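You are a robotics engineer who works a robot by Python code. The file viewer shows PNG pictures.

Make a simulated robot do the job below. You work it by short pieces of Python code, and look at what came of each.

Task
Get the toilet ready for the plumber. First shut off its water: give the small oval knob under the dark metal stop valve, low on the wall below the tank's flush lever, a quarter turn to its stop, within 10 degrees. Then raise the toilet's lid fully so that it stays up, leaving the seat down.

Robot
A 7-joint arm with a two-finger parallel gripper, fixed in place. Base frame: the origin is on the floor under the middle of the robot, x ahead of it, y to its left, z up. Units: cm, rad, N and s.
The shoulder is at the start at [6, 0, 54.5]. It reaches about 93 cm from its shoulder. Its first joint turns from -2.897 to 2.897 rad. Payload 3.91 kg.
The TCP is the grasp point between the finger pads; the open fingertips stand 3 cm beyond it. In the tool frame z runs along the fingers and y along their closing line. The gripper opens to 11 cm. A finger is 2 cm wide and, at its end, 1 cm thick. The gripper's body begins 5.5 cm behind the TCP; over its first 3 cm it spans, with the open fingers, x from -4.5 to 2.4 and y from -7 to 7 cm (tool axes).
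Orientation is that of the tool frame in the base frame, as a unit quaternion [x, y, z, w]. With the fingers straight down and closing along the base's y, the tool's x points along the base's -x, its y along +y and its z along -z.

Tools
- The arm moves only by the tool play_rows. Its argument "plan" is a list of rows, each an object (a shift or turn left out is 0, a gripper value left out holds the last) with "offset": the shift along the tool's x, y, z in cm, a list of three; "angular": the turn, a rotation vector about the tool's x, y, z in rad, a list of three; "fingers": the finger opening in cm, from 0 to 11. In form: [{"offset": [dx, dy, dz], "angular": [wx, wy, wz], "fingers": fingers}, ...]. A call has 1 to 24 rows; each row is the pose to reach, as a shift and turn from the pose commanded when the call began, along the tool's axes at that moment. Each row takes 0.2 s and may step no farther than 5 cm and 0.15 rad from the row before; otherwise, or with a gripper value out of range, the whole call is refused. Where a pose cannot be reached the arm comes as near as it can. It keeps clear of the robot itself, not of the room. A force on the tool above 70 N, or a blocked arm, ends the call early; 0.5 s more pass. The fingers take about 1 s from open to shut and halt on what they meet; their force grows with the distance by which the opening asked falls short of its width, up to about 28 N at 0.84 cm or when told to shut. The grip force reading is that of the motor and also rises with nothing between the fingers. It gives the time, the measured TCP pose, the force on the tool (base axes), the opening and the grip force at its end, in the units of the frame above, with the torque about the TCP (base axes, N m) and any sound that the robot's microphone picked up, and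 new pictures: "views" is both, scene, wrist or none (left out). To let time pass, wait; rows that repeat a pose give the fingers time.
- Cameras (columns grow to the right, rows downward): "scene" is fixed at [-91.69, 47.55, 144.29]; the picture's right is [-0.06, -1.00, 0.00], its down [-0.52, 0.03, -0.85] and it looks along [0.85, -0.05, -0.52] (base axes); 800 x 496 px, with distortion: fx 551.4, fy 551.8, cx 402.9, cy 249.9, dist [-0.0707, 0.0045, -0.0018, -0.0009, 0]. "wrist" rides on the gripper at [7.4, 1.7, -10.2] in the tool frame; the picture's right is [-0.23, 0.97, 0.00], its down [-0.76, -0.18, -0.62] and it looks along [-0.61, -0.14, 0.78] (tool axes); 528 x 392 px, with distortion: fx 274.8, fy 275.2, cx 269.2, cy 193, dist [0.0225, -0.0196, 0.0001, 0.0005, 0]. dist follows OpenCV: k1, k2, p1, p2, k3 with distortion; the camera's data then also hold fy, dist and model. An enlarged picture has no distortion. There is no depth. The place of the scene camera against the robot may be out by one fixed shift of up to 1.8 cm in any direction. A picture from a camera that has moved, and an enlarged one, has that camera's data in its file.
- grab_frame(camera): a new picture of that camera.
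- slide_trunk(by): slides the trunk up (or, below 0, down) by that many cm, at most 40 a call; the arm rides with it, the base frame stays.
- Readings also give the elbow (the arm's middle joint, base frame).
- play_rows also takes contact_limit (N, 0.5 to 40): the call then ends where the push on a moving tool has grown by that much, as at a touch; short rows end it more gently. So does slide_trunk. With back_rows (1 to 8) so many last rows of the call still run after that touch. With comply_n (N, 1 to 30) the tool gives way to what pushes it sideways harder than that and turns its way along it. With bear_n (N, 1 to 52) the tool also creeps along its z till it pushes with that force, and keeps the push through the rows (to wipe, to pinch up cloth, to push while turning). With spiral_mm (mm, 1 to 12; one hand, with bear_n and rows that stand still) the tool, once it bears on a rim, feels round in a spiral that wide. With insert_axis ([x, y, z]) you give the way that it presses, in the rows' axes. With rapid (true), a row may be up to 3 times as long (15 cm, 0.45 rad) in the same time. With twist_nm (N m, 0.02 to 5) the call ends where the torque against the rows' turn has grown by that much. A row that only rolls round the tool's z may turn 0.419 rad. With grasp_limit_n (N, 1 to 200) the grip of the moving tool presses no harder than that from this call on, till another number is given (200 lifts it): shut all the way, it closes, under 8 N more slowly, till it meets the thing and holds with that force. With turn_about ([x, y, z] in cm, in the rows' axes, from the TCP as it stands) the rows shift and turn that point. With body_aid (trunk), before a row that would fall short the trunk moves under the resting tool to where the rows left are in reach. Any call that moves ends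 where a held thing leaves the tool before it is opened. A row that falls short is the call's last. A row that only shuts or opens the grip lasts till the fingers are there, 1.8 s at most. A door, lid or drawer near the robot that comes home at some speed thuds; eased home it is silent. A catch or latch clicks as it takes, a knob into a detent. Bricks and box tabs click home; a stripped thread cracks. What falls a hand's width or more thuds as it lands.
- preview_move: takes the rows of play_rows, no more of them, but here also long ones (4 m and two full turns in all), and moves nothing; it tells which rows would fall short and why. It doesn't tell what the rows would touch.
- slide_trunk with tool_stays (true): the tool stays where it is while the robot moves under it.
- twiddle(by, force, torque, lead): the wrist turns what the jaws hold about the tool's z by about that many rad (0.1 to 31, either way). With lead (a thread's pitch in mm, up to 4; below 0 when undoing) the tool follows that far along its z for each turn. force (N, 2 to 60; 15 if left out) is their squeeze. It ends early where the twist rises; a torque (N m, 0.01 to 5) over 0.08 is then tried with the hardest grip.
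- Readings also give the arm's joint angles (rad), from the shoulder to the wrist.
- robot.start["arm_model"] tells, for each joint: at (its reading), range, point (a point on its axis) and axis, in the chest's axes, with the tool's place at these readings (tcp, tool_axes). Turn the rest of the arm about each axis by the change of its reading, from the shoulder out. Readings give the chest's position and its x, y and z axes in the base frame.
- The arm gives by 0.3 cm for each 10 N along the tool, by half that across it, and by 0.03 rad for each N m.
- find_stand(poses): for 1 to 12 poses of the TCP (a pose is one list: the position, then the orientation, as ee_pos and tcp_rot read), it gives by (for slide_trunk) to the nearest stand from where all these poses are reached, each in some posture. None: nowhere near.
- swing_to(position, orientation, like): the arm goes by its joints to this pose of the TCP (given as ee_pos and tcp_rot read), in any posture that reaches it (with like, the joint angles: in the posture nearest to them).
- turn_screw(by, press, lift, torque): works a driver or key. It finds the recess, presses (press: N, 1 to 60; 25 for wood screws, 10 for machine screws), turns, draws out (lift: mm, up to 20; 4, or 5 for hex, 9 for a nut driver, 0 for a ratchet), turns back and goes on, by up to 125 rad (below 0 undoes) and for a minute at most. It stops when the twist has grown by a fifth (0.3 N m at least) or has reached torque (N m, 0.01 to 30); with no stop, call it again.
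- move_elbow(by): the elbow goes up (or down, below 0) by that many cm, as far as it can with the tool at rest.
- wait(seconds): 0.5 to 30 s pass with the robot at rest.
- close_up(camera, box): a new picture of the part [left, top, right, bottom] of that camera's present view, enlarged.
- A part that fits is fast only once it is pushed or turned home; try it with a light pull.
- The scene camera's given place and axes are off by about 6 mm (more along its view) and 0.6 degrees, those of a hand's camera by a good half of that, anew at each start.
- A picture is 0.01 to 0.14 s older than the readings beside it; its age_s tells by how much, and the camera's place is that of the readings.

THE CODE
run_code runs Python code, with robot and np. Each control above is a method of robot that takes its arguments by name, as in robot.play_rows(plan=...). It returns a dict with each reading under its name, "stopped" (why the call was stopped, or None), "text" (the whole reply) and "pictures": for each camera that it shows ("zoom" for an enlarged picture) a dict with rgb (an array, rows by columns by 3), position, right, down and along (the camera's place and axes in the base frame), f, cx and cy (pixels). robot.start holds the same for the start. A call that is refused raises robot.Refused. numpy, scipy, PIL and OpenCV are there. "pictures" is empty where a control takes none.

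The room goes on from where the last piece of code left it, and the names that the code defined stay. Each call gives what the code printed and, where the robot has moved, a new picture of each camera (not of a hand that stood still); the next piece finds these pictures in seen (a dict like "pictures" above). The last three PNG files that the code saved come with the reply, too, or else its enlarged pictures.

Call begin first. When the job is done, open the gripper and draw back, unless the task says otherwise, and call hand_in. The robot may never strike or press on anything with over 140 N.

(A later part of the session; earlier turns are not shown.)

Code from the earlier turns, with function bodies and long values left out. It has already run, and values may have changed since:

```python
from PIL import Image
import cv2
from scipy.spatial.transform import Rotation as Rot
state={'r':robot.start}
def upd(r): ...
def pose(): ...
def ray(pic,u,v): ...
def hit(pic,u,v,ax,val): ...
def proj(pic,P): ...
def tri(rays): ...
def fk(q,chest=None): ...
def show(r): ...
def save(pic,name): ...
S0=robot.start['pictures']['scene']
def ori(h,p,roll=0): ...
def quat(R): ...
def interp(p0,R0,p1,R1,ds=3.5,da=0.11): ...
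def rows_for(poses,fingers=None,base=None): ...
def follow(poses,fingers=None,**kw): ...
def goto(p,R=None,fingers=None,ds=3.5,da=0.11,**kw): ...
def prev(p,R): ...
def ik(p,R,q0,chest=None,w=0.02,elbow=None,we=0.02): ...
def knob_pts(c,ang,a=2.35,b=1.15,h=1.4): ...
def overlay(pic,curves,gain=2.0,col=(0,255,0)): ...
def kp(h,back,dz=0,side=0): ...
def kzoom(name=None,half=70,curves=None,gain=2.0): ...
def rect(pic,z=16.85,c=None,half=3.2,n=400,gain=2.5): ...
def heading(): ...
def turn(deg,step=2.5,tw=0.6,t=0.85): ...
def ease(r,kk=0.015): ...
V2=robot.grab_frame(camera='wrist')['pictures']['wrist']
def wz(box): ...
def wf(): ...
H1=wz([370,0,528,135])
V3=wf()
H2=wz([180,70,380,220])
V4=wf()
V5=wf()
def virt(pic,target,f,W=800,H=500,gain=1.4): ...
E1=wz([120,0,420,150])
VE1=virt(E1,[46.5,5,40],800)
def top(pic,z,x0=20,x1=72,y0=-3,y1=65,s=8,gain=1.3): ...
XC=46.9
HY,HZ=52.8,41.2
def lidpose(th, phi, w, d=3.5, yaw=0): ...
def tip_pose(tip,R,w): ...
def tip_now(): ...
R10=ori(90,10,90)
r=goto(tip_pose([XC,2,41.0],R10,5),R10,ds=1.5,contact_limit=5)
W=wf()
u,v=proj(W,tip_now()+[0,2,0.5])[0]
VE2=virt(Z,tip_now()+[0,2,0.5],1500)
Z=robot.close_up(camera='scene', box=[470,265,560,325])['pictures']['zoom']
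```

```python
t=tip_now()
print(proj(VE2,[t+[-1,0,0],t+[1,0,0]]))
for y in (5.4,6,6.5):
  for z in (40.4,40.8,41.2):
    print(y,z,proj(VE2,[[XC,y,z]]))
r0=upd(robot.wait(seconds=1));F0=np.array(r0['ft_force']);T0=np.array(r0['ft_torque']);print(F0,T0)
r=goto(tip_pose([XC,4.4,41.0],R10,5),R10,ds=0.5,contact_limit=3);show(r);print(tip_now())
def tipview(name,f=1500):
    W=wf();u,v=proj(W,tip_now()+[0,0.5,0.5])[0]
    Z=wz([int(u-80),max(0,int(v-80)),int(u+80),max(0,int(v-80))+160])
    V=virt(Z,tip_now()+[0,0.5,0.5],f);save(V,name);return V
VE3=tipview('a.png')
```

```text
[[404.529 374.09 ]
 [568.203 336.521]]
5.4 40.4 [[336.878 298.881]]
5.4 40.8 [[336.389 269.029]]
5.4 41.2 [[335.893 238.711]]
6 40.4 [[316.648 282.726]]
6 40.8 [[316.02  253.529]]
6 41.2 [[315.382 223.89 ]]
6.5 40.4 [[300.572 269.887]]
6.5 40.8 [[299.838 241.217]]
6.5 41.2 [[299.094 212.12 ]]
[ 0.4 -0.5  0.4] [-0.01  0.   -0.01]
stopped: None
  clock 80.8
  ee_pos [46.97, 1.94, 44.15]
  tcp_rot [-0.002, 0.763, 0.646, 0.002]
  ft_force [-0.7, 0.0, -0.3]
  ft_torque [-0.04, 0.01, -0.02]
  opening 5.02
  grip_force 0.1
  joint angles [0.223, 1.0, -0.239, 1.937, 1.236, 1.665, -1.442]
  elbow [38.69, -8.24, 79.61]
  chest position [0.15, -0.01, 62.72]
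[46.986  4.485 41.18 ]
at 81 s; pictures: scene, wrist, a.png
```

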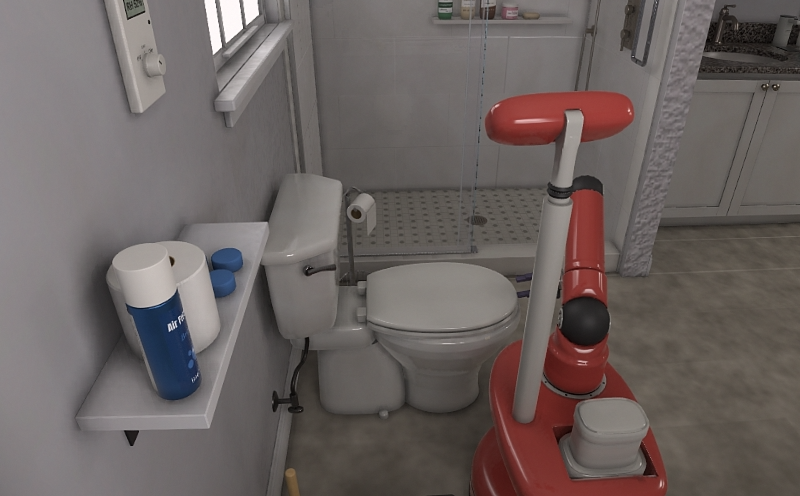

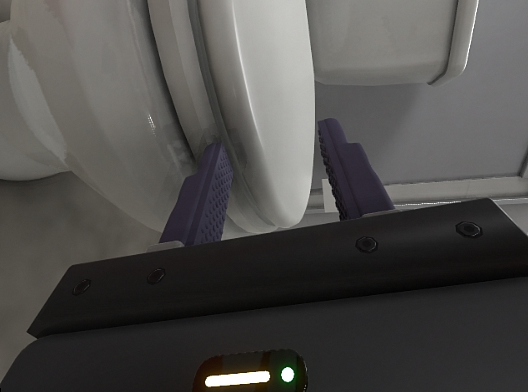

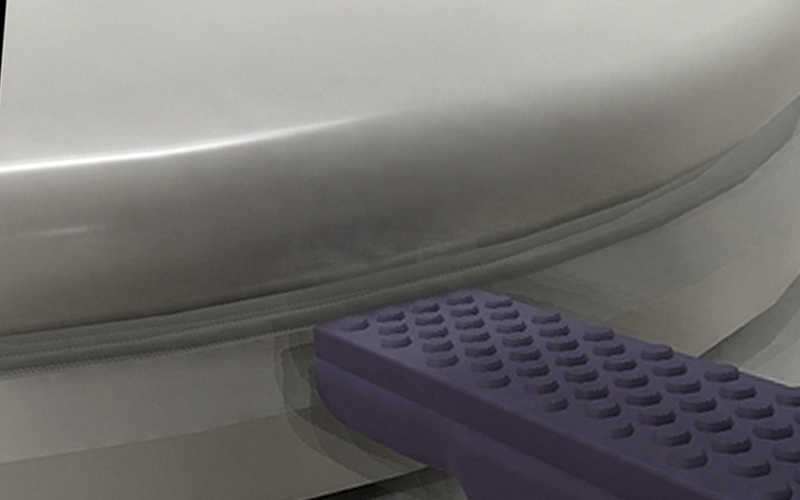

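```python
def shift(d,n=None,ds=0.2,**kw):
    p,R=pose();d=np.array(d,float)
    n=n or max(1,int(np.ceil(np.linalg.norm(d)/ds)))
    rows=[{'offset':(R.T@d*k/n).tolist()} for k in range(1,n+1)]
    r=upd(robot.play_rows(plan=rows,**kw));st=r['stopped']
    r=upd(robot.wait(seconds=0.5))
    print(st,'| tip',tip_now(),'F',np.array(r['ft_force'])-F0,'T',np.array(r['ft_torque'])-T0,'open',r['opening'])
    return r
shift([0,0,-0.25])
shift([0,2.0,0],ds=0.15,contact_limit=3)
VE4=tipview('a.png')
Z=robot.close_up(camera='scene', box=[480,270,550,320])['pictures']['zoom'];save(Z,'b.png')
```

```text
None | tip [46.746  4.435 40.74 ] F [-0.3 -0.6 -0.7] T [ 0.01 -0.02  0.02] open 5.02
stopped in row 2: the force on the tool changed by as much as was asked; the commanded pose now lies on the row's line, as far along as the tool got | tip [46.816  4.427 40.692] F [ 0.3  0.  -1.5] T [0.01 0.02 0.01] open 5.02
at 83 s; pictures: scene, wrist, a.png, b.png
```

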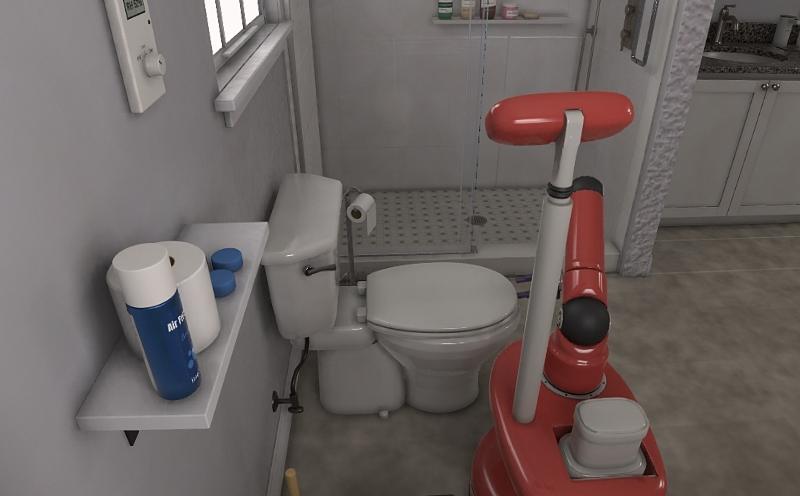

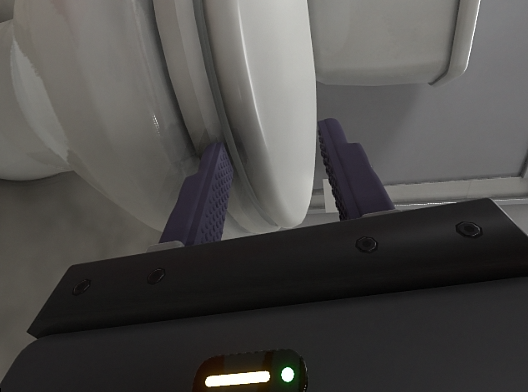

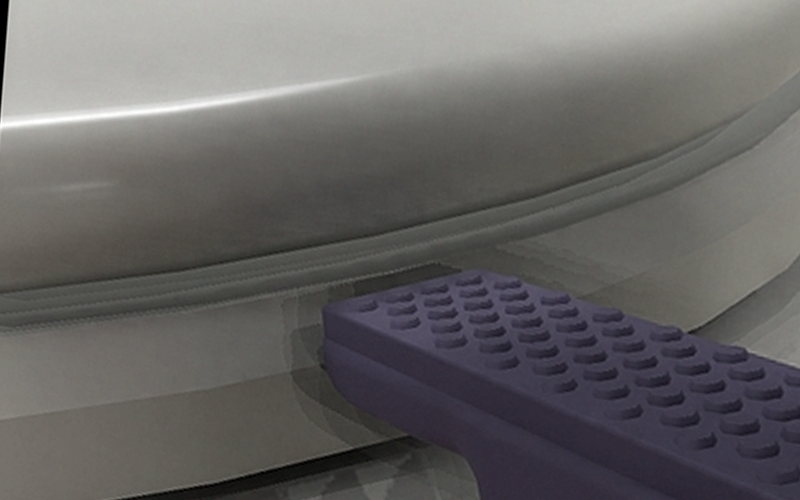

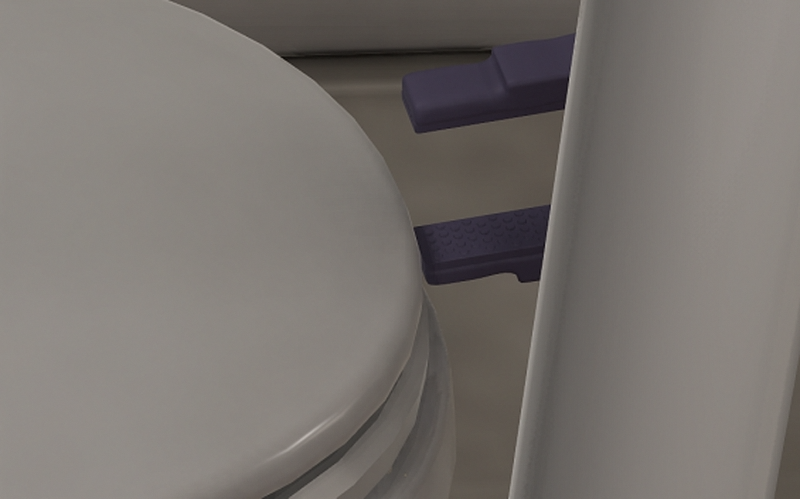

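```python
ims=[]
for z in (41.05,41.35,41.7):
    shift([0,-0.6,0],n=1)
    shift([0,0,z-tip_now()[2]],n=1)
    shift([0,2.0,0],ds=0.12,contact_limit=4)
    ims.append(tipview('a.png')['rgb'][100:450,150:650])
Image.fromarray(np.hstack(ims)).save('a.png')
```

```text
None | tip [46.836  3.835 40.86 ] F [-0.8  0.4  0.1] T [ 0.01 -0.04  0.01] open 5.02
None | tip [46.866  3.845 41.02 ] F [-0.2 -0.1  0. ] T [-0.01 -0.01  0.  ] open 5.02
stopped in row 7: the force on the tool changed by as much as was asked; the commanded pose now lies on the row's line, as far along as the tool got | tip [46.893  4.467 40.962] F [-0.2 -0.1  0.3] T [-0.01  0.    0.04] open 5.02
None | tip [46.863  3.865 41.02 ] F [ 0.8  0.7 -1.1] T [-0.01 -0.04  0.  ] open 5.02
None | tip [46.683  3.935 41.24 ] F [-0.6  1.2 -0.4] T [ 0.03 -0.01 -0.01] open 5.02
stopped in row 9: the force on the tool changed by as much as was asked; the commanded pose now lies on the row's line, as far along as the tool got | tip [46.923  4.595 41.46 ] F [ 0.   0.4 -0.7] T [-0.1   0.01 -0.02] open 5.02
None | tip [46.916  4.005 41.4  ] F [0.4 0.2 0.3] T [0.01 0.02 0.01] open 5.02
None | tip [47.038  3.965 41.77 ] F [-0.8  0.8 -0.7] T [-0.03  0.01 -0.01] open 5.02
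stopped in row 9: the force on the tool changed by as much as was asked; the commanded pose now lies on the row's line, as far along as the tool got | tip [46.849  4.6   41.688] F [ 2.3 -1.1  0.6] T [-0.05 -0.08 -0.04] open 5.02
at 98 s; pictures: scene, wrist, a.png
```

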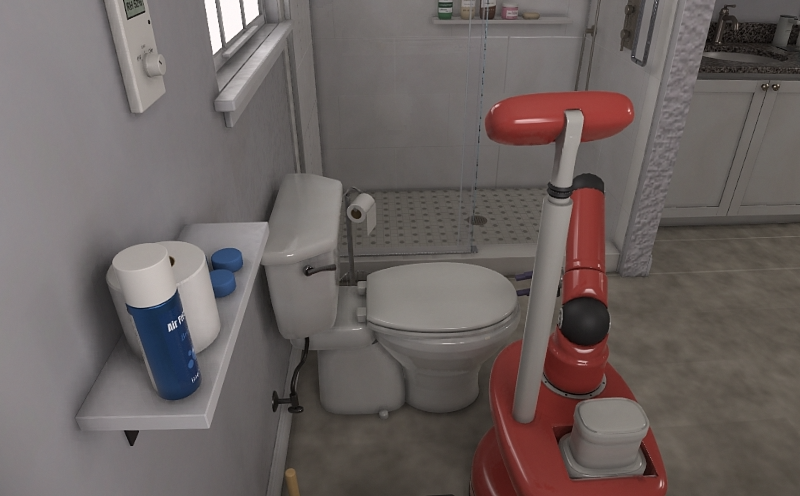

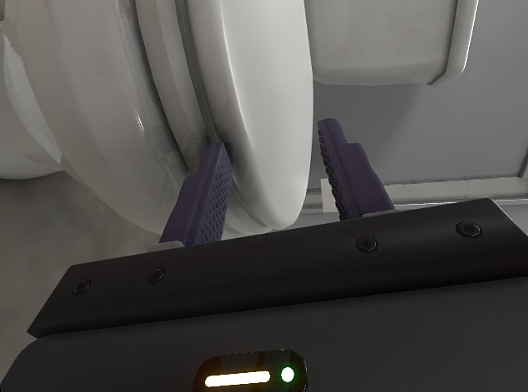

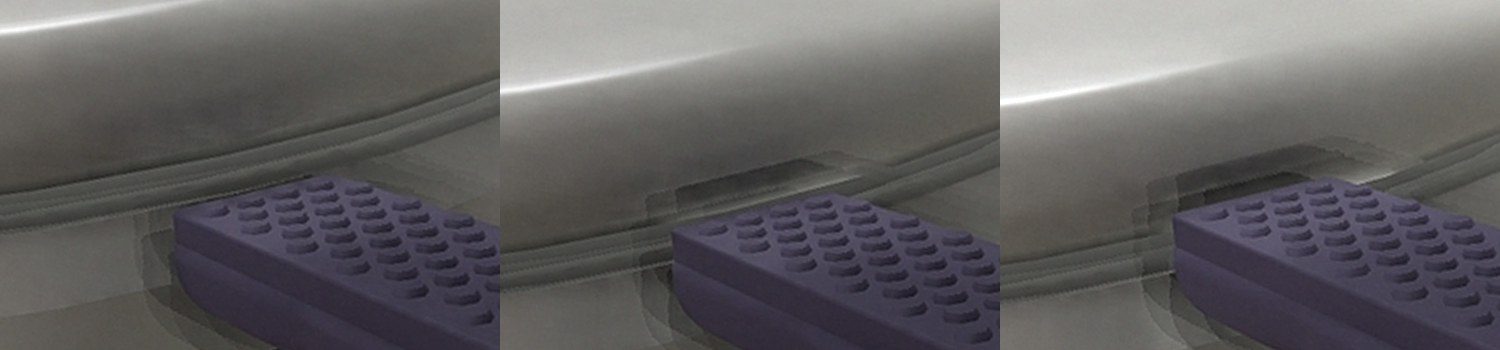

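```python
ims=[]
for z in (42.05,42.45,42.9):
    shift([0,-0.6,0],n=1)
    shift([0,0,z-tip_now()[2]],n=1)
    shift([0,2.0,0],ds=0.12,contact_limit=4)
    ims.append(tipview('a.png')['rgb'][100:450,150:650])
    if z==42.05: Z=robot.close_up(camera='scene', box=[490,272,545,312])['pictures']['zoom'];save(Z,'b.png')
Image.fromarray(np.hstack(ims)).save('a.png')
```

```text
None | tip [46.813  4.058 41.675] F [-1.   0.2 -1. ] T [ 0.04  0.03 -0.01] open 5.02
None | tip [47.006  4.088 42.145] F [-0.1  0.3 -0.8] T [ 0.04 -0.01  0.  ] open 5.02
stopped in row 11: the force on the tool changed by as much as was asked; the commanded pose now lies on the row's line, as far along as the tool got | tip [46.841  5.    42.068] F [ 0.   0.6 -0.7] T [-0.01  0.01 -0.02] open 5.02
None | tip [47.016  4.358 42.075] F [ 0.   0.6 -0.9] T [ 0.04  0.05 -0.04] open 5.02
None | tip [46.903  4.338 42.405] F [-0.5 -0.4 -1.3] T [ 0.01 -0.01  0.  ] open 5.02
stopped in row 8: the force on the tool changed by as much as was asked; the commanded pose now lies on the row's line, as far along as the tool got | tip [46.833  5.028 42.395] F [-1.3 -0.7 -1.8] T [-0.05  0.07  0.03] open 5.02
None | tip [46.883  4.378 42.465] F [ 0.1  1.  -0.1] T [ 0.03 -0.02  0.01] open 5.02
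None | tip [46.943  4.468 42.765] F [-0.1  0.3 -0.5] T [ 0.02  0.01 -0.02] open 5.02
stopped in row 9: the force on the tool changed by as much as was asked; the commanded pose now lies on the row's line, as far along as the tool got | tip [46.823  5.082 42.823] F [ 0.6 -1.2 -0.5] T [-0.07 -0.07  0.  ] open 4.99
at 113 s; pictures: scene, wrist, b.png, a.png
```

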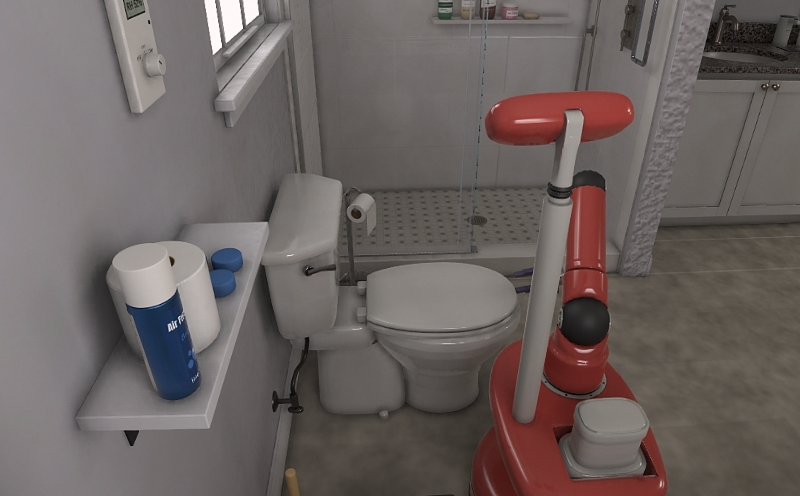

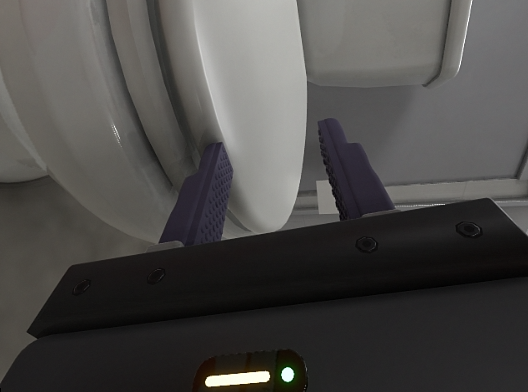

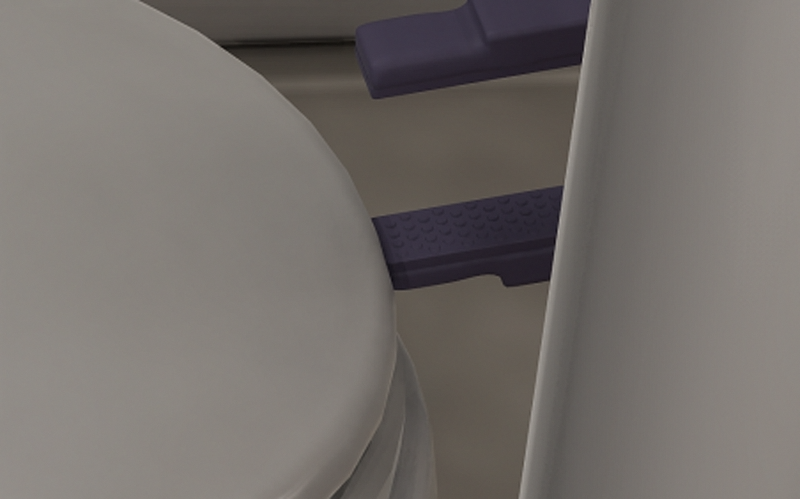

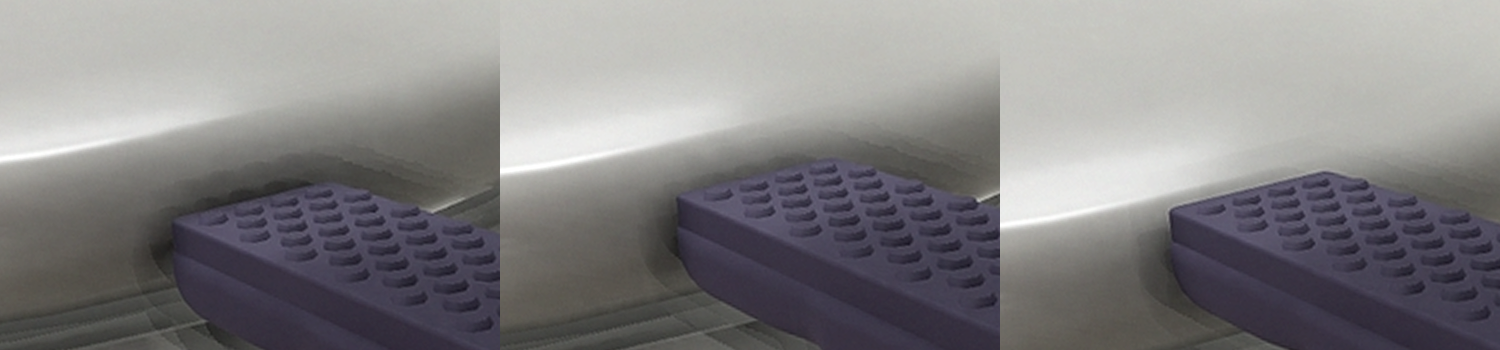

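```python
shift([0,-3,0],n=2)
WOP=2.5
def cpt(delta):
    p,R=pose();return p+R@np.array([0,state['r']['opening']/2+delta,3])
R30=ori(90,30,90)
def cpose(c,R,w,delta): return np.array(c,float)-R@np.array([0,w/2+delta,3])
r=goto(cpose([XC,1.5,46],R30,WOP,0.9),R30,fingers=WOP,ds=1.5,da=0.06)
r=goto(cpose([XC,3.5,42.45],R30,WOP,0.9),R30,ds=0.7,contact_limit=4);show(r);print(cpt(0.9))
shift([0,0,42.45-cpt(0.9)[2]],n=1);print(cpt(0.9))
r0=upd(robot.wait(seconds=1.5));F0=np.array(r0['ft_force']);T0=np.array(r0['ft_torque']);print(F0,T0)
shift([0,2.2,0],ds=0.15,contact_limit=4);print(cpt(0.9))
def cview(name,f=1200):
    c=cpt(0);W=wf();u,v=proj(W,c)[0]
    Z=wz([int(u-100),max(0,int(v-90)),int(u+100),max(0,int(v-90))+190])
    V=virt(Z,c,f);save(V,name);return V
cview('a.png')
Z=robot.close_up(camera='scene', box=[485,270,550,318])['pictures']['zoom'];save(Z,'b.png')
```

```text
None | tip [46.943  2.259 42.95 ] F [-0.4  0.  -0.2] T [ 0.04 -0.03  0.01] open 5.01
stopped: None
  clock 118.1
  ee_pos [46.88, -0.02, 42.2]
  tcp_rot [-0.001, 0.866, 0.5, -0.001]
  ft_force [0.3, 0.1, 0.1]
  ft_torque [0.03, 0.0, 0.02]
  opening 2.52
  grip_force 0.0
  joint angles [0.145, 0.887, -0.323, 1.995, 1.187, 1.381, -1.384]
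  elbow [36.67, -5.96, 83.58]
  chest position [0.21, -0.02, 62.7]
[46.87   3.658 42.571]
None | tip [46.883  1.948 39.619] F [-0.1  0.7 -0.4] T [ 0.03  0.   -0.03] open 2.52
[46.88   3.658 42.581]
[-0.5  0.6 -0.2] [ 0.    0.   -0.02]
stopped in row 14: the force on the tool changed by as much as was asked; the commanded pose now lies on the row's line, as far along as the tool got | tip [46.733  3.508 39.584] F [-0.2 -2.7  0.3] T [ 0.04 -0.01  0.02] open 2.44
[46.73   5.178 42.476]
at 124 s; pictures: scene, wrist, a.png, b.png
```

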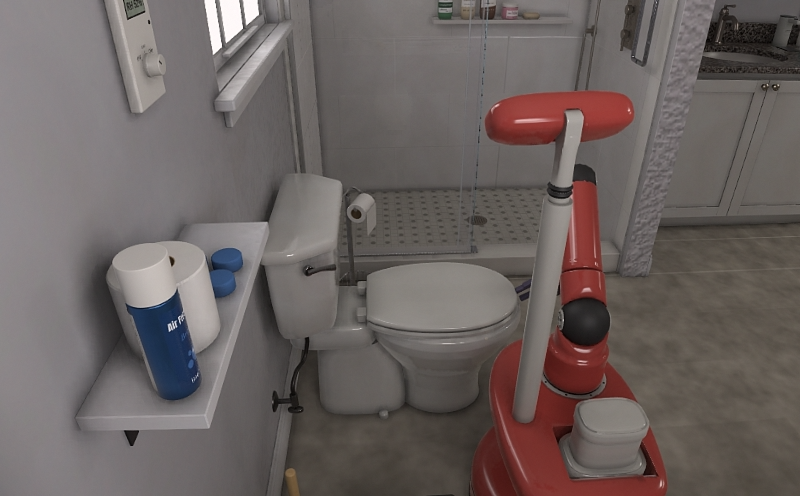

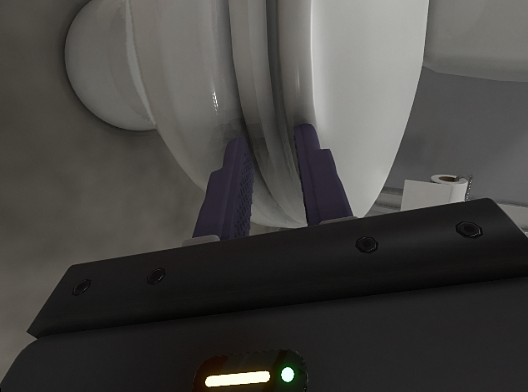

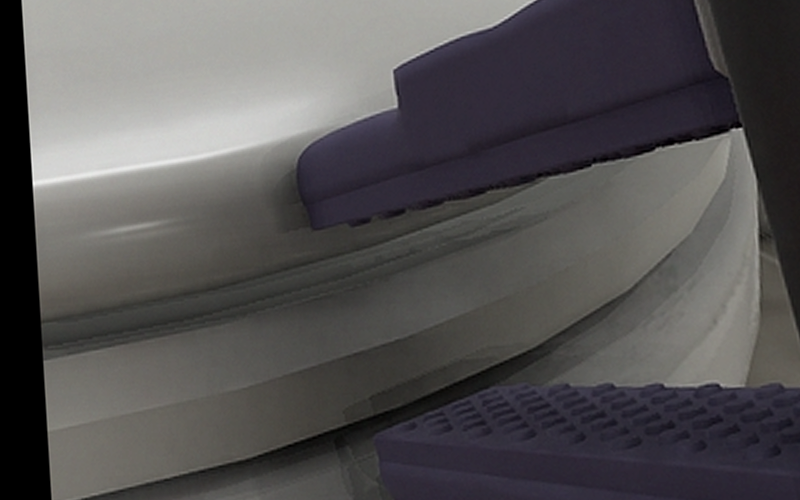

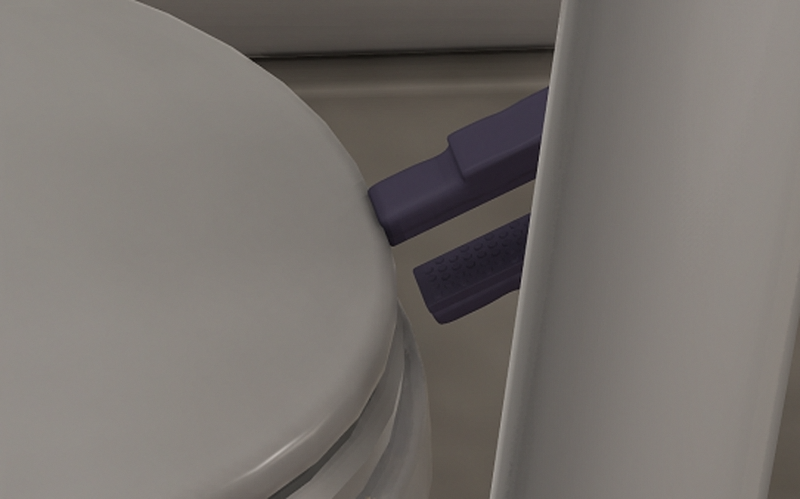

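```python
for i in range(4):
    r=shift([0,0.15,0.02],n=1)
    if (np.array(r['ft_force'])-F0)[1]<-14: break
print(cpt(0.9))
r=shift([0,0.03,0.6],ds=0.15);print(cpt(0.9))
r=shift([0,0.03,0.9],ds=0.15);print(cpt(0.9))
cview('a.png')
Z=robot.close_up(camera='scene', box=[485,265,550,315])['pictures']['zoom'];save(Z,'b.png')
```

```text
None | tip [46.731  3.534 39.59 ] F [ 1.3 -4.1 -0.7] T [0.01 0.01 0.  ] open 2.45
None | tip [46.724  3.539 39.591] F [ 0.2 -8.5  0.5] T [0.04 0.   0.03] open 2.46
None | tip [46.724  3.545 39.628] F [ 0.3 -9.7 -1.2] T [-0.01 -0.02  0.06] open 2.42
None | tip [46.777  3.593 39.602] F [ -2.2 -11.9   0.3] T [0.01 0.01 0.15] open 2.42
[46.784  5.253 42.477]
None | tip [46.814  3.852 40.186] F [ 1.5 -8.6  0.5] T [-0.01  0.01  0.05] open 2.46
[46.817  5.545 43.088]
None | tip [46.733  4.114 41.118] F [0.4 0.3 0.1] T [-0.03  0.01  0.  ] open 2.51
[46.73   5.827 44.066]
at 132 s; pictures: scene, wrist, a.png, b.png
```

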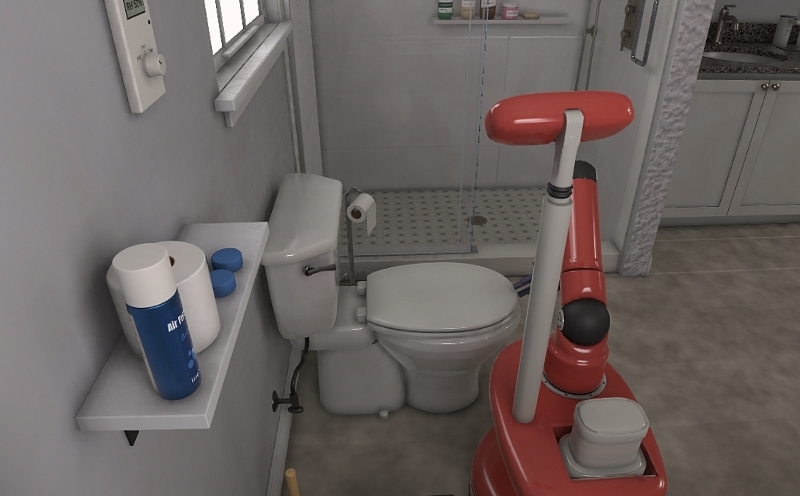

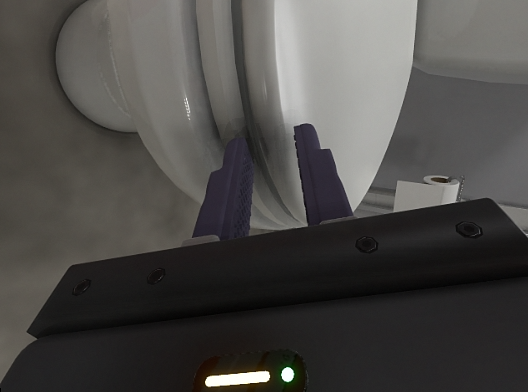

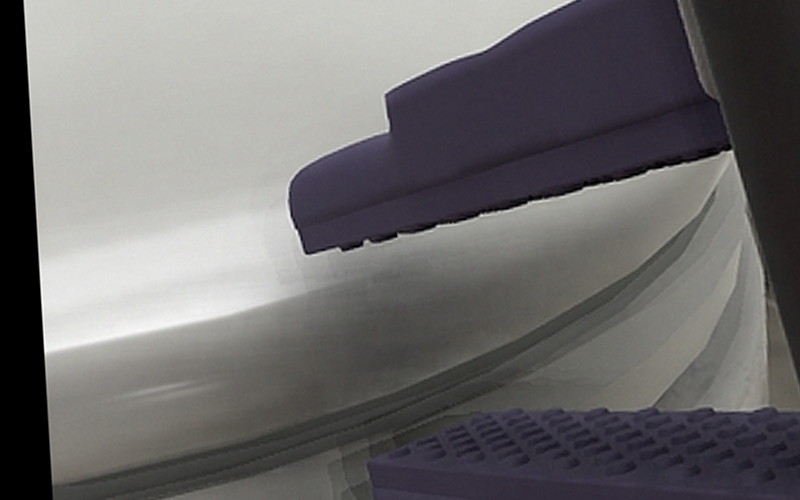

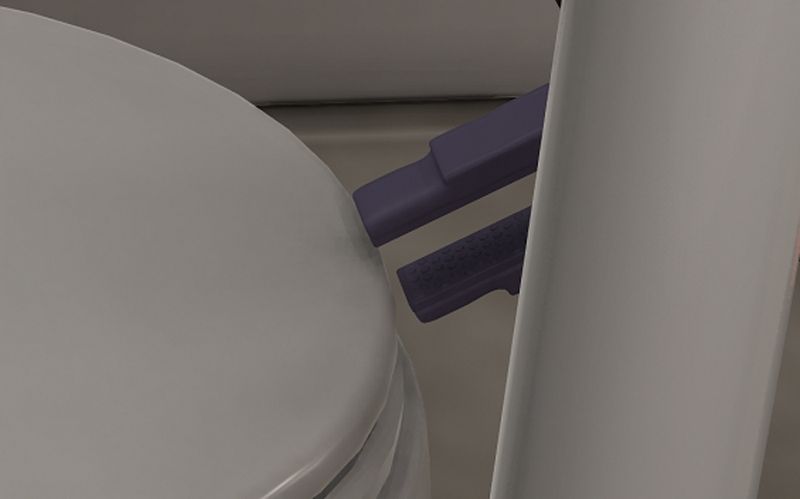

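```python
shift([0,-2.2,0],n=2)
shift([0,0,41.95-cpt(0.9)[2]],n=2);print(cpt(0.9))
shift([0,0.7,41.95-cpt(0.9)[2]],n=1);print(cpt(0.9))
shift([0,1.6,0],ds=0.15,contact_limit=4);print(cpt(0.9))
for i in range(6):
    r=shift([0,0.2,0.0],n=1)
    if (np.array(r['ft_force'])-F0)[1]<-17: break
print(cpt(0.9))
A=cview('a.png')
for i in range(3):
    r=shift([0,0.02,0.3],ds=0.15);print(cpt(0.9))
B=cview('a.png')
Image.fromarray(np.vstack([A['rgb'],B['rgb']])).save('a.png')
```

```text
None | tip [46.893  1.934 41.048] F [ 1.5 -0.5  0.2] T [ 0.01 -0.01  0.  ] open 2.51
None | tip [46.637  1.991 39.003] F [ 1.  -0.4 -0.3] T [ 0.02 -0.01  0.01] open 2.51
[46.644  3.696 41.956]
None | tip [46.697  2.641 38.943] F [ 0.8 -0.2  0.6] T [-0.01  0.    0.02] open 2.51
[46.704  4.346 41.896]
stopped in row 7: the force on the tool changed by as much as was asked; the commanded pose now lies on the row's line, as far along as the tool got | tip [46.817  3.323 39.118] F [ 1.7 -2.6  0.1] T [-0.02 -0.01 -0.02] open 2.5
[46.824  5.023 42.062]
None | tip [46.821  3.343 39.108] F [ 2.  -6.   0.9] T [ 0.07  0.02 -0.02] open 2.5
None | tip [46.841  3.371 38.988] F [ 2.2 -8.7  0.1] T [ 0.09 -0.02  0.04] open 2.43
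None | tip [46.835  3.402 39.041] F [  1.3 -12.3  -1.5] T [ 0.   -0.01  0.07] open 2.38
None | tip [46.812  3.524 39.145] F [  3.1 -15.4   0.4] T [ 0.07 -0.03  0.05] open 2.37
None | tip [46.816  3.557 39.206] F [ -0.1 -18.2  -1.5] T [0.01 0.   0.11] open 2.32
[46.83   5.179 41.988]
None | tip [46.751  3.516 39.355] F [  0.8 -20.7  -2.9] T [-0.1  -0.02  0.14] open 2.28
[46.757  5.13  42.094]
None | tip [46.794  3.491 39.606] F [  0.  -20.3  -2.7] T [-0.06  0.    0.17] open 2.31
[46.797  5.129 42.367]
None | tip [46.754  3.459 39.849] F [  0.8 -20.4  -3.4] T [-0.09  0.    0.14] open 2.28
[46.757  5.081 42.585]
at 146 s; pictures: scene, wrist, a.png
```

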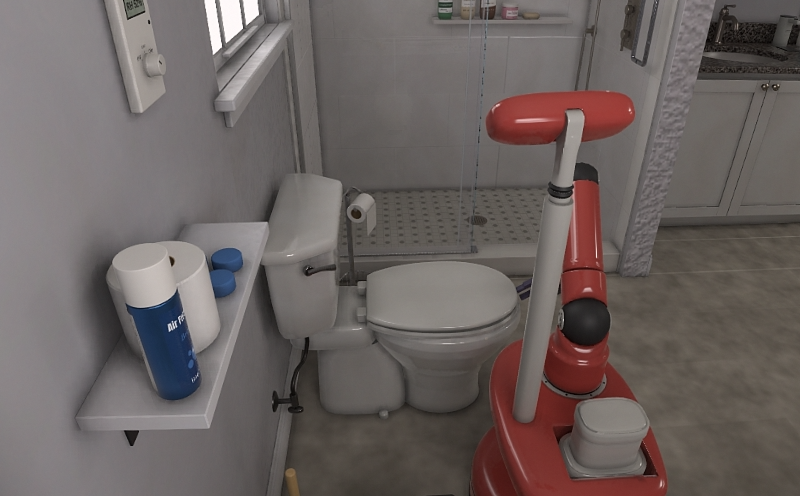

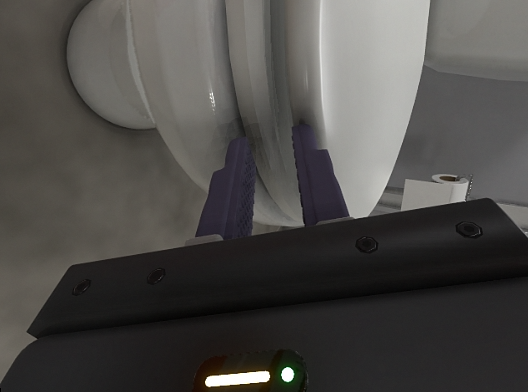

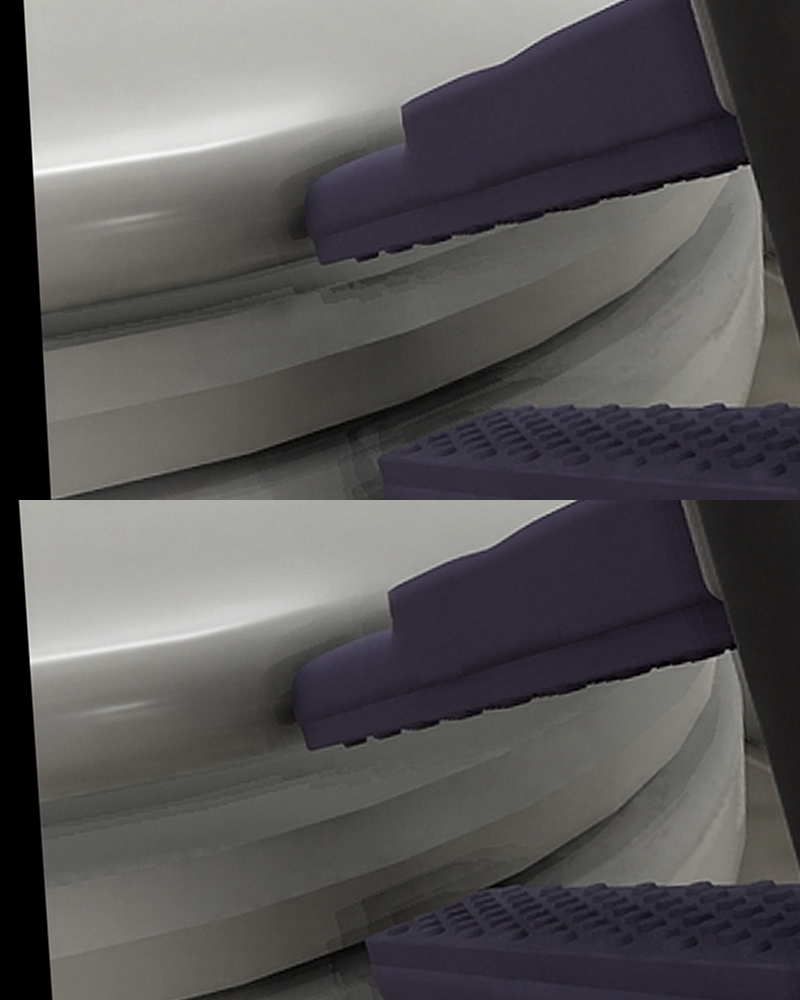

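```python
HINGE=np.array([XC,52.8,41.2])
def pitch():
    p,R=pose();return np.degrees(np.arctan2(-R[2,2],R[1,2]))
def polar(c):
    v=c-HINGE;return np.degrees(np.arctan2(v[2],-v[1])),np.hypot(v[1],v[2])
def arc(dth,dphi,ct,dr=0,n=None,fingers=None,**kw):
    p,R=pose();ct=np.array(ct,float);c=p+R@ct;th,rad=polar(c)
    n=n or int(np.ceil(max(abs(dth)/1.0,abs(dphi)/2.5,1)))
    rows=[]
    for k in range(1,n+1):
        t=np.radians(th+dth*k/n);rr=rad+dr*k/n
        ck=np.array([c[0],HINGE[1]-rr*np.cos(t),HINGE[2]+rr*np.sin(t)])
        Rk=Rot.from_rotvec([-np.radians(dphi*k/n),0,0]).as_matrix()@R
        d={'offset':(R.T@(ck-Rk@ct-p)).tolist(),'angular':Rot.from_matrix(R.T@Rk).as_rotvec().tolist()}
        if fingers is not None: d['fingers']=fingers
        rows.append(d)
    r=upd(robot.play_rows(plan=rows,**kw));st=r['stopped'];txt=r['text']
    for l in txt.split('\n'):
        if 'reach' in l or 'sound' in l or 'heard' in l or 'thud' in l: print('  !!',l)
    r=upd(robot.wait(seconds=0.5))
    p,R=pose();th,rad=polar(p+R@ct);t=np.radians(th)
    F=np.array(r['ft_force'])-F0
    Fr=F@np.array([0,-np.cos(t),np.sin(t)]);Fn=F@np.array([0,np.sin(t),np.cos(t)])
    print(st,'th %.1f rad %.2f phi %.1f Fr %.1f Fn %.1f Fx %.1f open %.2f'%(th,rad,pitch(),Fr,Fn,F[0],r['opening']),'q',r['joint angles'])
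    return Fr,Fn
def up_ct(delta): return [0,state['r']['opening']/2+delta,3]
Fr,Fn=arc(3,-3,up_ct(0.9))
if Fr>12: Fr,Fn=arc(3,-6,up_ct(0.9),dr=np.clip((Fr-19)*0.04,-.3,.3))
if Fr>12: Fr,Fn=arc(2,-8,up_ct(0.9),dr=np.clip((Fr-19)*0.04,-.3,.3))
cview('a.png')
Z=robot.close_up(camera='scene', box=[460,245,560,325])['pictures']['zoom'];save(Z,'b.png')
```

```text
None th 4.8 rad 47.72 phi 27.5 Fr 19.4 Fn -4.2 Fx -0.6 open 2.29 q [0.159, 0.824, -0.276, 2.028, 1.187, 1.388, -1.347]
  !! heard: thud
None th 7.9 rad 46.94 phi 20.9 Fr 0.9 Fn 0.1 Fx 0.5 open 2.51 q [0.188, 0.82, -0.236, 2.019, 1.19, 1.477, -1.33]
at 150 s; pictures: scene, wrist, a.png, b.png
```

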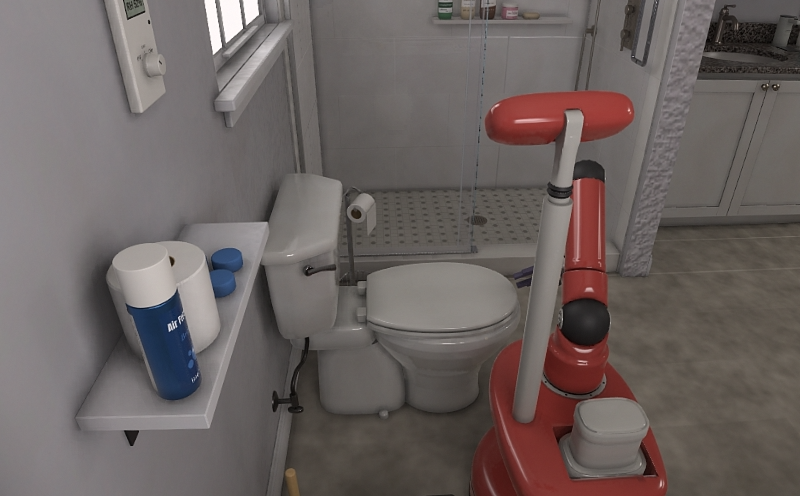

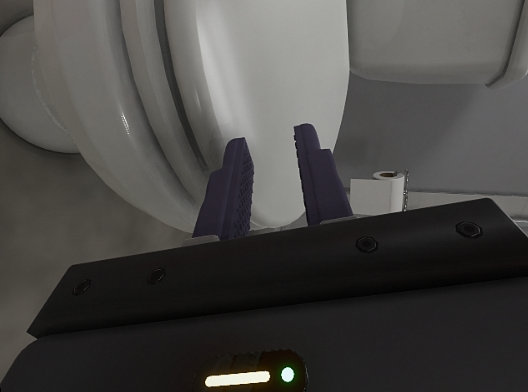

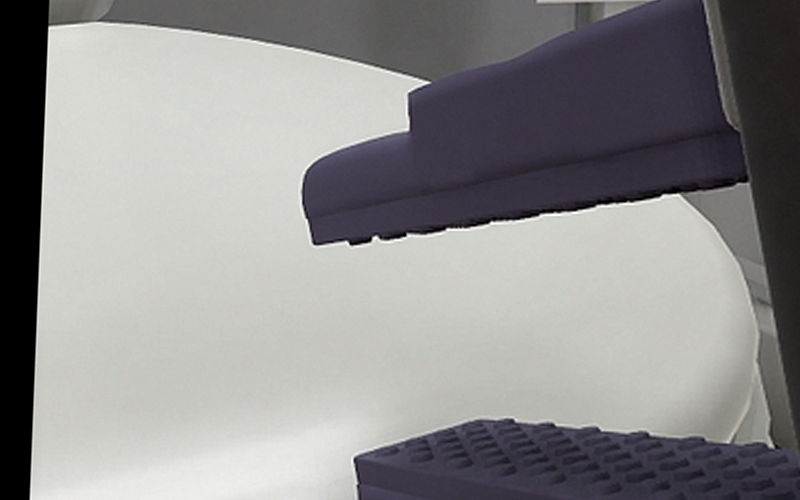

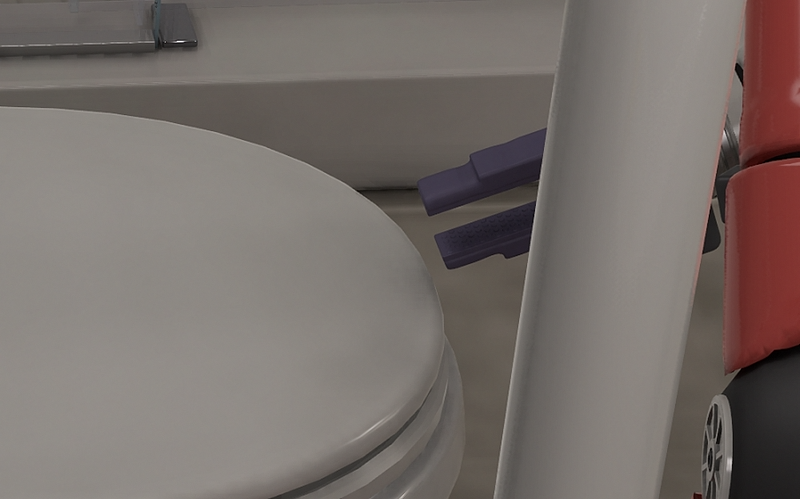

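```python
shift([0,-3.5,0],n=2)
R55=ori(90,55,90);WOP=7
r=goto(tip_pose([XC,2.5,46],R55,WOP),R55,fingers=WOP,ds=1.5,da=0.07);print(r['stopped'],tip_now())
r=goto(tip_pose([XC,3.8,42.3],R55,WOP),R55,ds=0.8,contact_limit=4);show(r);print(tip_now())
r0=upd(robot.wait(seconds=1.5));F0=np.array(r0['ft_force']);T0=np.array(r0['ft_torque']);print(F0,T0)
ims=[];prof=[]
for i,z in enumerate((42.2,41.85,41.55,41.3)):
    if i: shift([0,-0.9,0],n=1)
    shift([0,0,z-tip_now()[2]],n=1)
    shift([0,2.2,0],ds=0.15,contact_limit=4);prof.append(tip_now())
    ims.append(tipview('a.png',1300)['rgb'][50:450,150:650])
print(np.array(prof))
Image.fromarray(np.vstack([np.hstack(ims[:2]),np.hstack(ims[2:])])).save('a.png')
Z=robot.close_up(camera='scene', box=[485,265,550,315])['pictures']['zoom'];save(Z,'b.png')
```

```text
None | tip [46.947  1.423 44.526] F [ 0.7 -0.3  0.1] T [ 0.02 -0.02  0.01] open 2.51
None [46.825  2.691 46.155]
stopped: None
  clock 155.5
  ee_pos [46.89, 4.81, 46.77]
  tcp_rot [0.001, 0.953, 0.303, 0.001]
  ft_force [-0.3, -0.6, -0.3]
  ft_torque [0.0, 0.0, -0.04]
  opening 6.99
  grip_force 0.0
  joint angles [-0.15, 0.572, -0.38, 2.14, 1.073, 0.967, -1.054]
  elbow [29.18, 2.05, 92.5]
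  chest position [0.11, 0.04, 62.62]
[46.893  3.689 42.302]
[-0.2  0.7  0.6] [-0.01  0.01  0.02]
None | tip [46.953  3.809 42.192] F [ 0.9 -0.7 -0.8] T [-0.03  0.    0.04] open 6.99
stopped in row 12: the force on the tool changed by as much as was asked; the commanded pose now lies on the row's line, as far along as the tool got | tip [46.903  5.061 42.105] F [ 0.9 -1.5  1.5] T [-0.04 -0.02 -0.01] open 6.99
None | tip [46.893  4.279 42.212] F [ 0.5 -0.6 -1. ] T [-0.02 -0.03 -0.02] open 6.99
None | tip [46.908  4.199 41.782] F [ 0.4 -0.5 -0.4] T [-0.02 -0.04  0.01] open 6.99
stopped in row 8: the force on the tool changed by as much as was asked; the commanded pose now lies on the row's line, as far along as the tool got | tip [46.903  5.011 41.825] F [-0.1 -1.3 -0.1] T [-0.02  0.01 -0.05] open 6.99
None | tip [46.873  4.029 41.912] F [ 0.5 -0.4 -0.5] T [ 0.03 -0.02 -0.06] open 6.99
None | tip [46.973  4.059 41.472] F [ 0.1 -0.4 -0.9] T [ 0.02  0.02 -0.02] open 6.99
stopped in row 8: the force on the tool changed by as much as was asked; the commanded pose now lies on the row's line, as far along as the tool got | tip [46.9    4.967 41.552] F [-0.1 -0.9 -1. ] T [-0.05  0.   -0.03] open 7.0
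None | tip [46.843  3.959 41.592] F [ 0.9 -1.4 -0.4] T [-0.01 -0.04 -0.01] open 6.99
None | tip [46.993  3.919 41.282] F [-0.6 -1.3 -1.2] T [0.03 0.   0.02] open 6.99
stopped in row 11: the force on the tool changed by as much as was asked; the commanded pose now lies on the row's line, as far along as the tool got | tip [47.058  4.98  41.12 ] F [ 0.2 -3.7 -1.3] T [-0.06 -0.05  0.02] open 7.04
[[46.903  5.061 42.105]
 [46.903  5.011 41.825]
 [46.9    4.967 41.552]
 [47.058  4.98  41.12 ]]
at 176 s; pictures: scene, wrist, a.png, b.png
```

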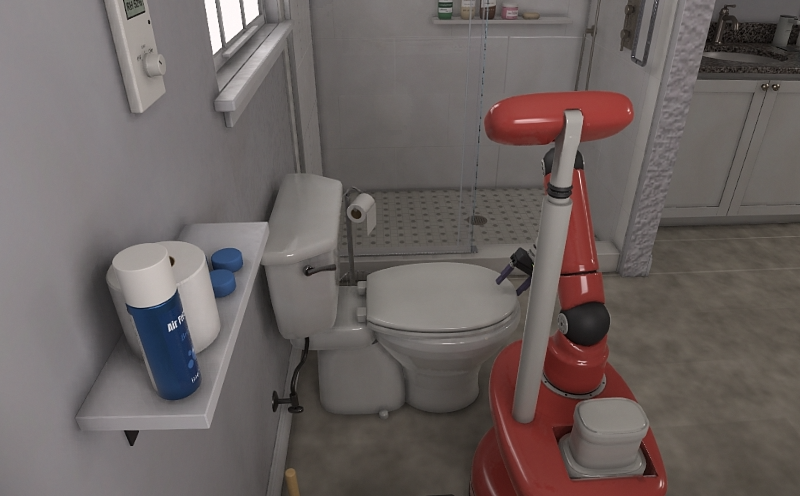

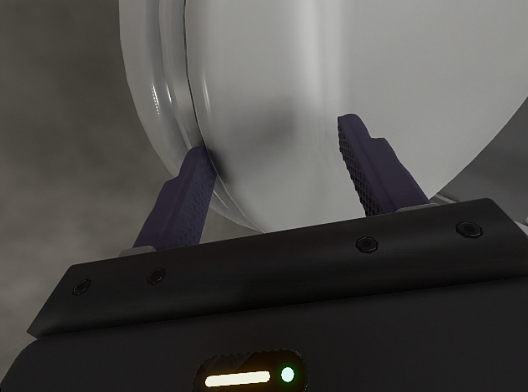

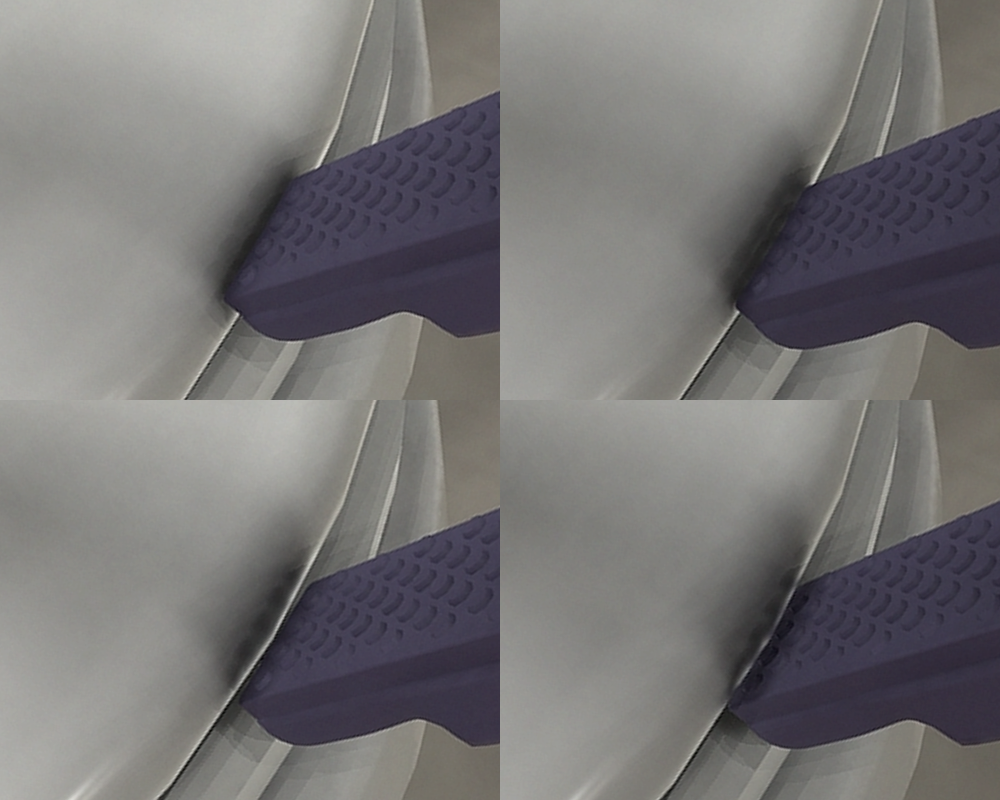

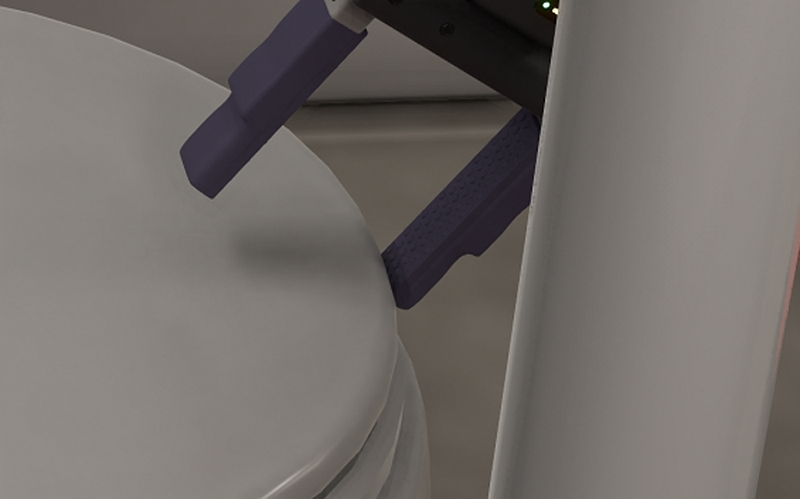

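```python
def tp(th,phi,w=7,rad=47.8):
    t=np.radians(th);c=HINGE+rad*np.array([0,-np.cos(t),np.sin(t)]);R=ori(90,phi,90)
    return tip_pose(c,R,w),R
way=[(1.5,50),(2.5,25),(3.5,0),(6,-15),(12,-20),(20,-20),(35,-20),(45,-15)]
r=robot.preview_move(plan=rows_for([tp(*w) for w in way]));print(r['text'])
q=np.array(state['r']['joint angles'])
for w in way:
    q,e,pts=ik(*tp(*w),q,w=0.3);print(w,q,round(e,2),pts[3],pts[5])
```

```text
every row is in reach
(1.5, 50) [-0.099  0.59  -0.331  2.133  1.108  1.014 -1.088] 0.0 [29.838  1.089 91.786] [46.899 -7.406 62.705]
(2.5, 25) [ 0.161  0.759 -0.224  2.052  1.187  1.397 -1.289] 0.0 [33.977 -5.412 87.285] [ 46.899 -14.771  56.393]
(3.5, 0) [ 0.343  0.983 -0.097  1.932  1.198  1.731 -1.387] 0.0 [ 37.218 -11.541  80.303] [ 46.899 -18.41   47.622]
(6, -15) [ 0.412  1.084 -0.013  1.878  1.205  1.911 -1.401] 0.0 [ 37.969 -14.021  76.822] [ 46.899 -18.344  43.498]
(12, -20) [ 0.422  1.007  0.026  1.933  1.239  1.972 -1.359] 0.0 [ 36.795 -13.712  79.473] [ 46.9   -17.236  46.392]
(20, -20) [ 0.403  0.838  0.05   2.021  1.308  1.972 -1.268] 0.0 [ 34.034 -11.757  84.897] [ 46.9   -15.398  52.801]
(35, -20) [ 0.342  0.548  0.131  2.117  1.506  1.923 -1.052] 0.0 [27.576 -7.183 92.67 ] [46.899 -9.637 63.869]
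(45, -15) [ 0.269  0.351  0.183  2.109  1.625  1.785 -0.861] 0.0 [21.985 -3.729 96.536] [46.899 -4.606 72.298]
at 176 s; pictures: scene, wrist
```

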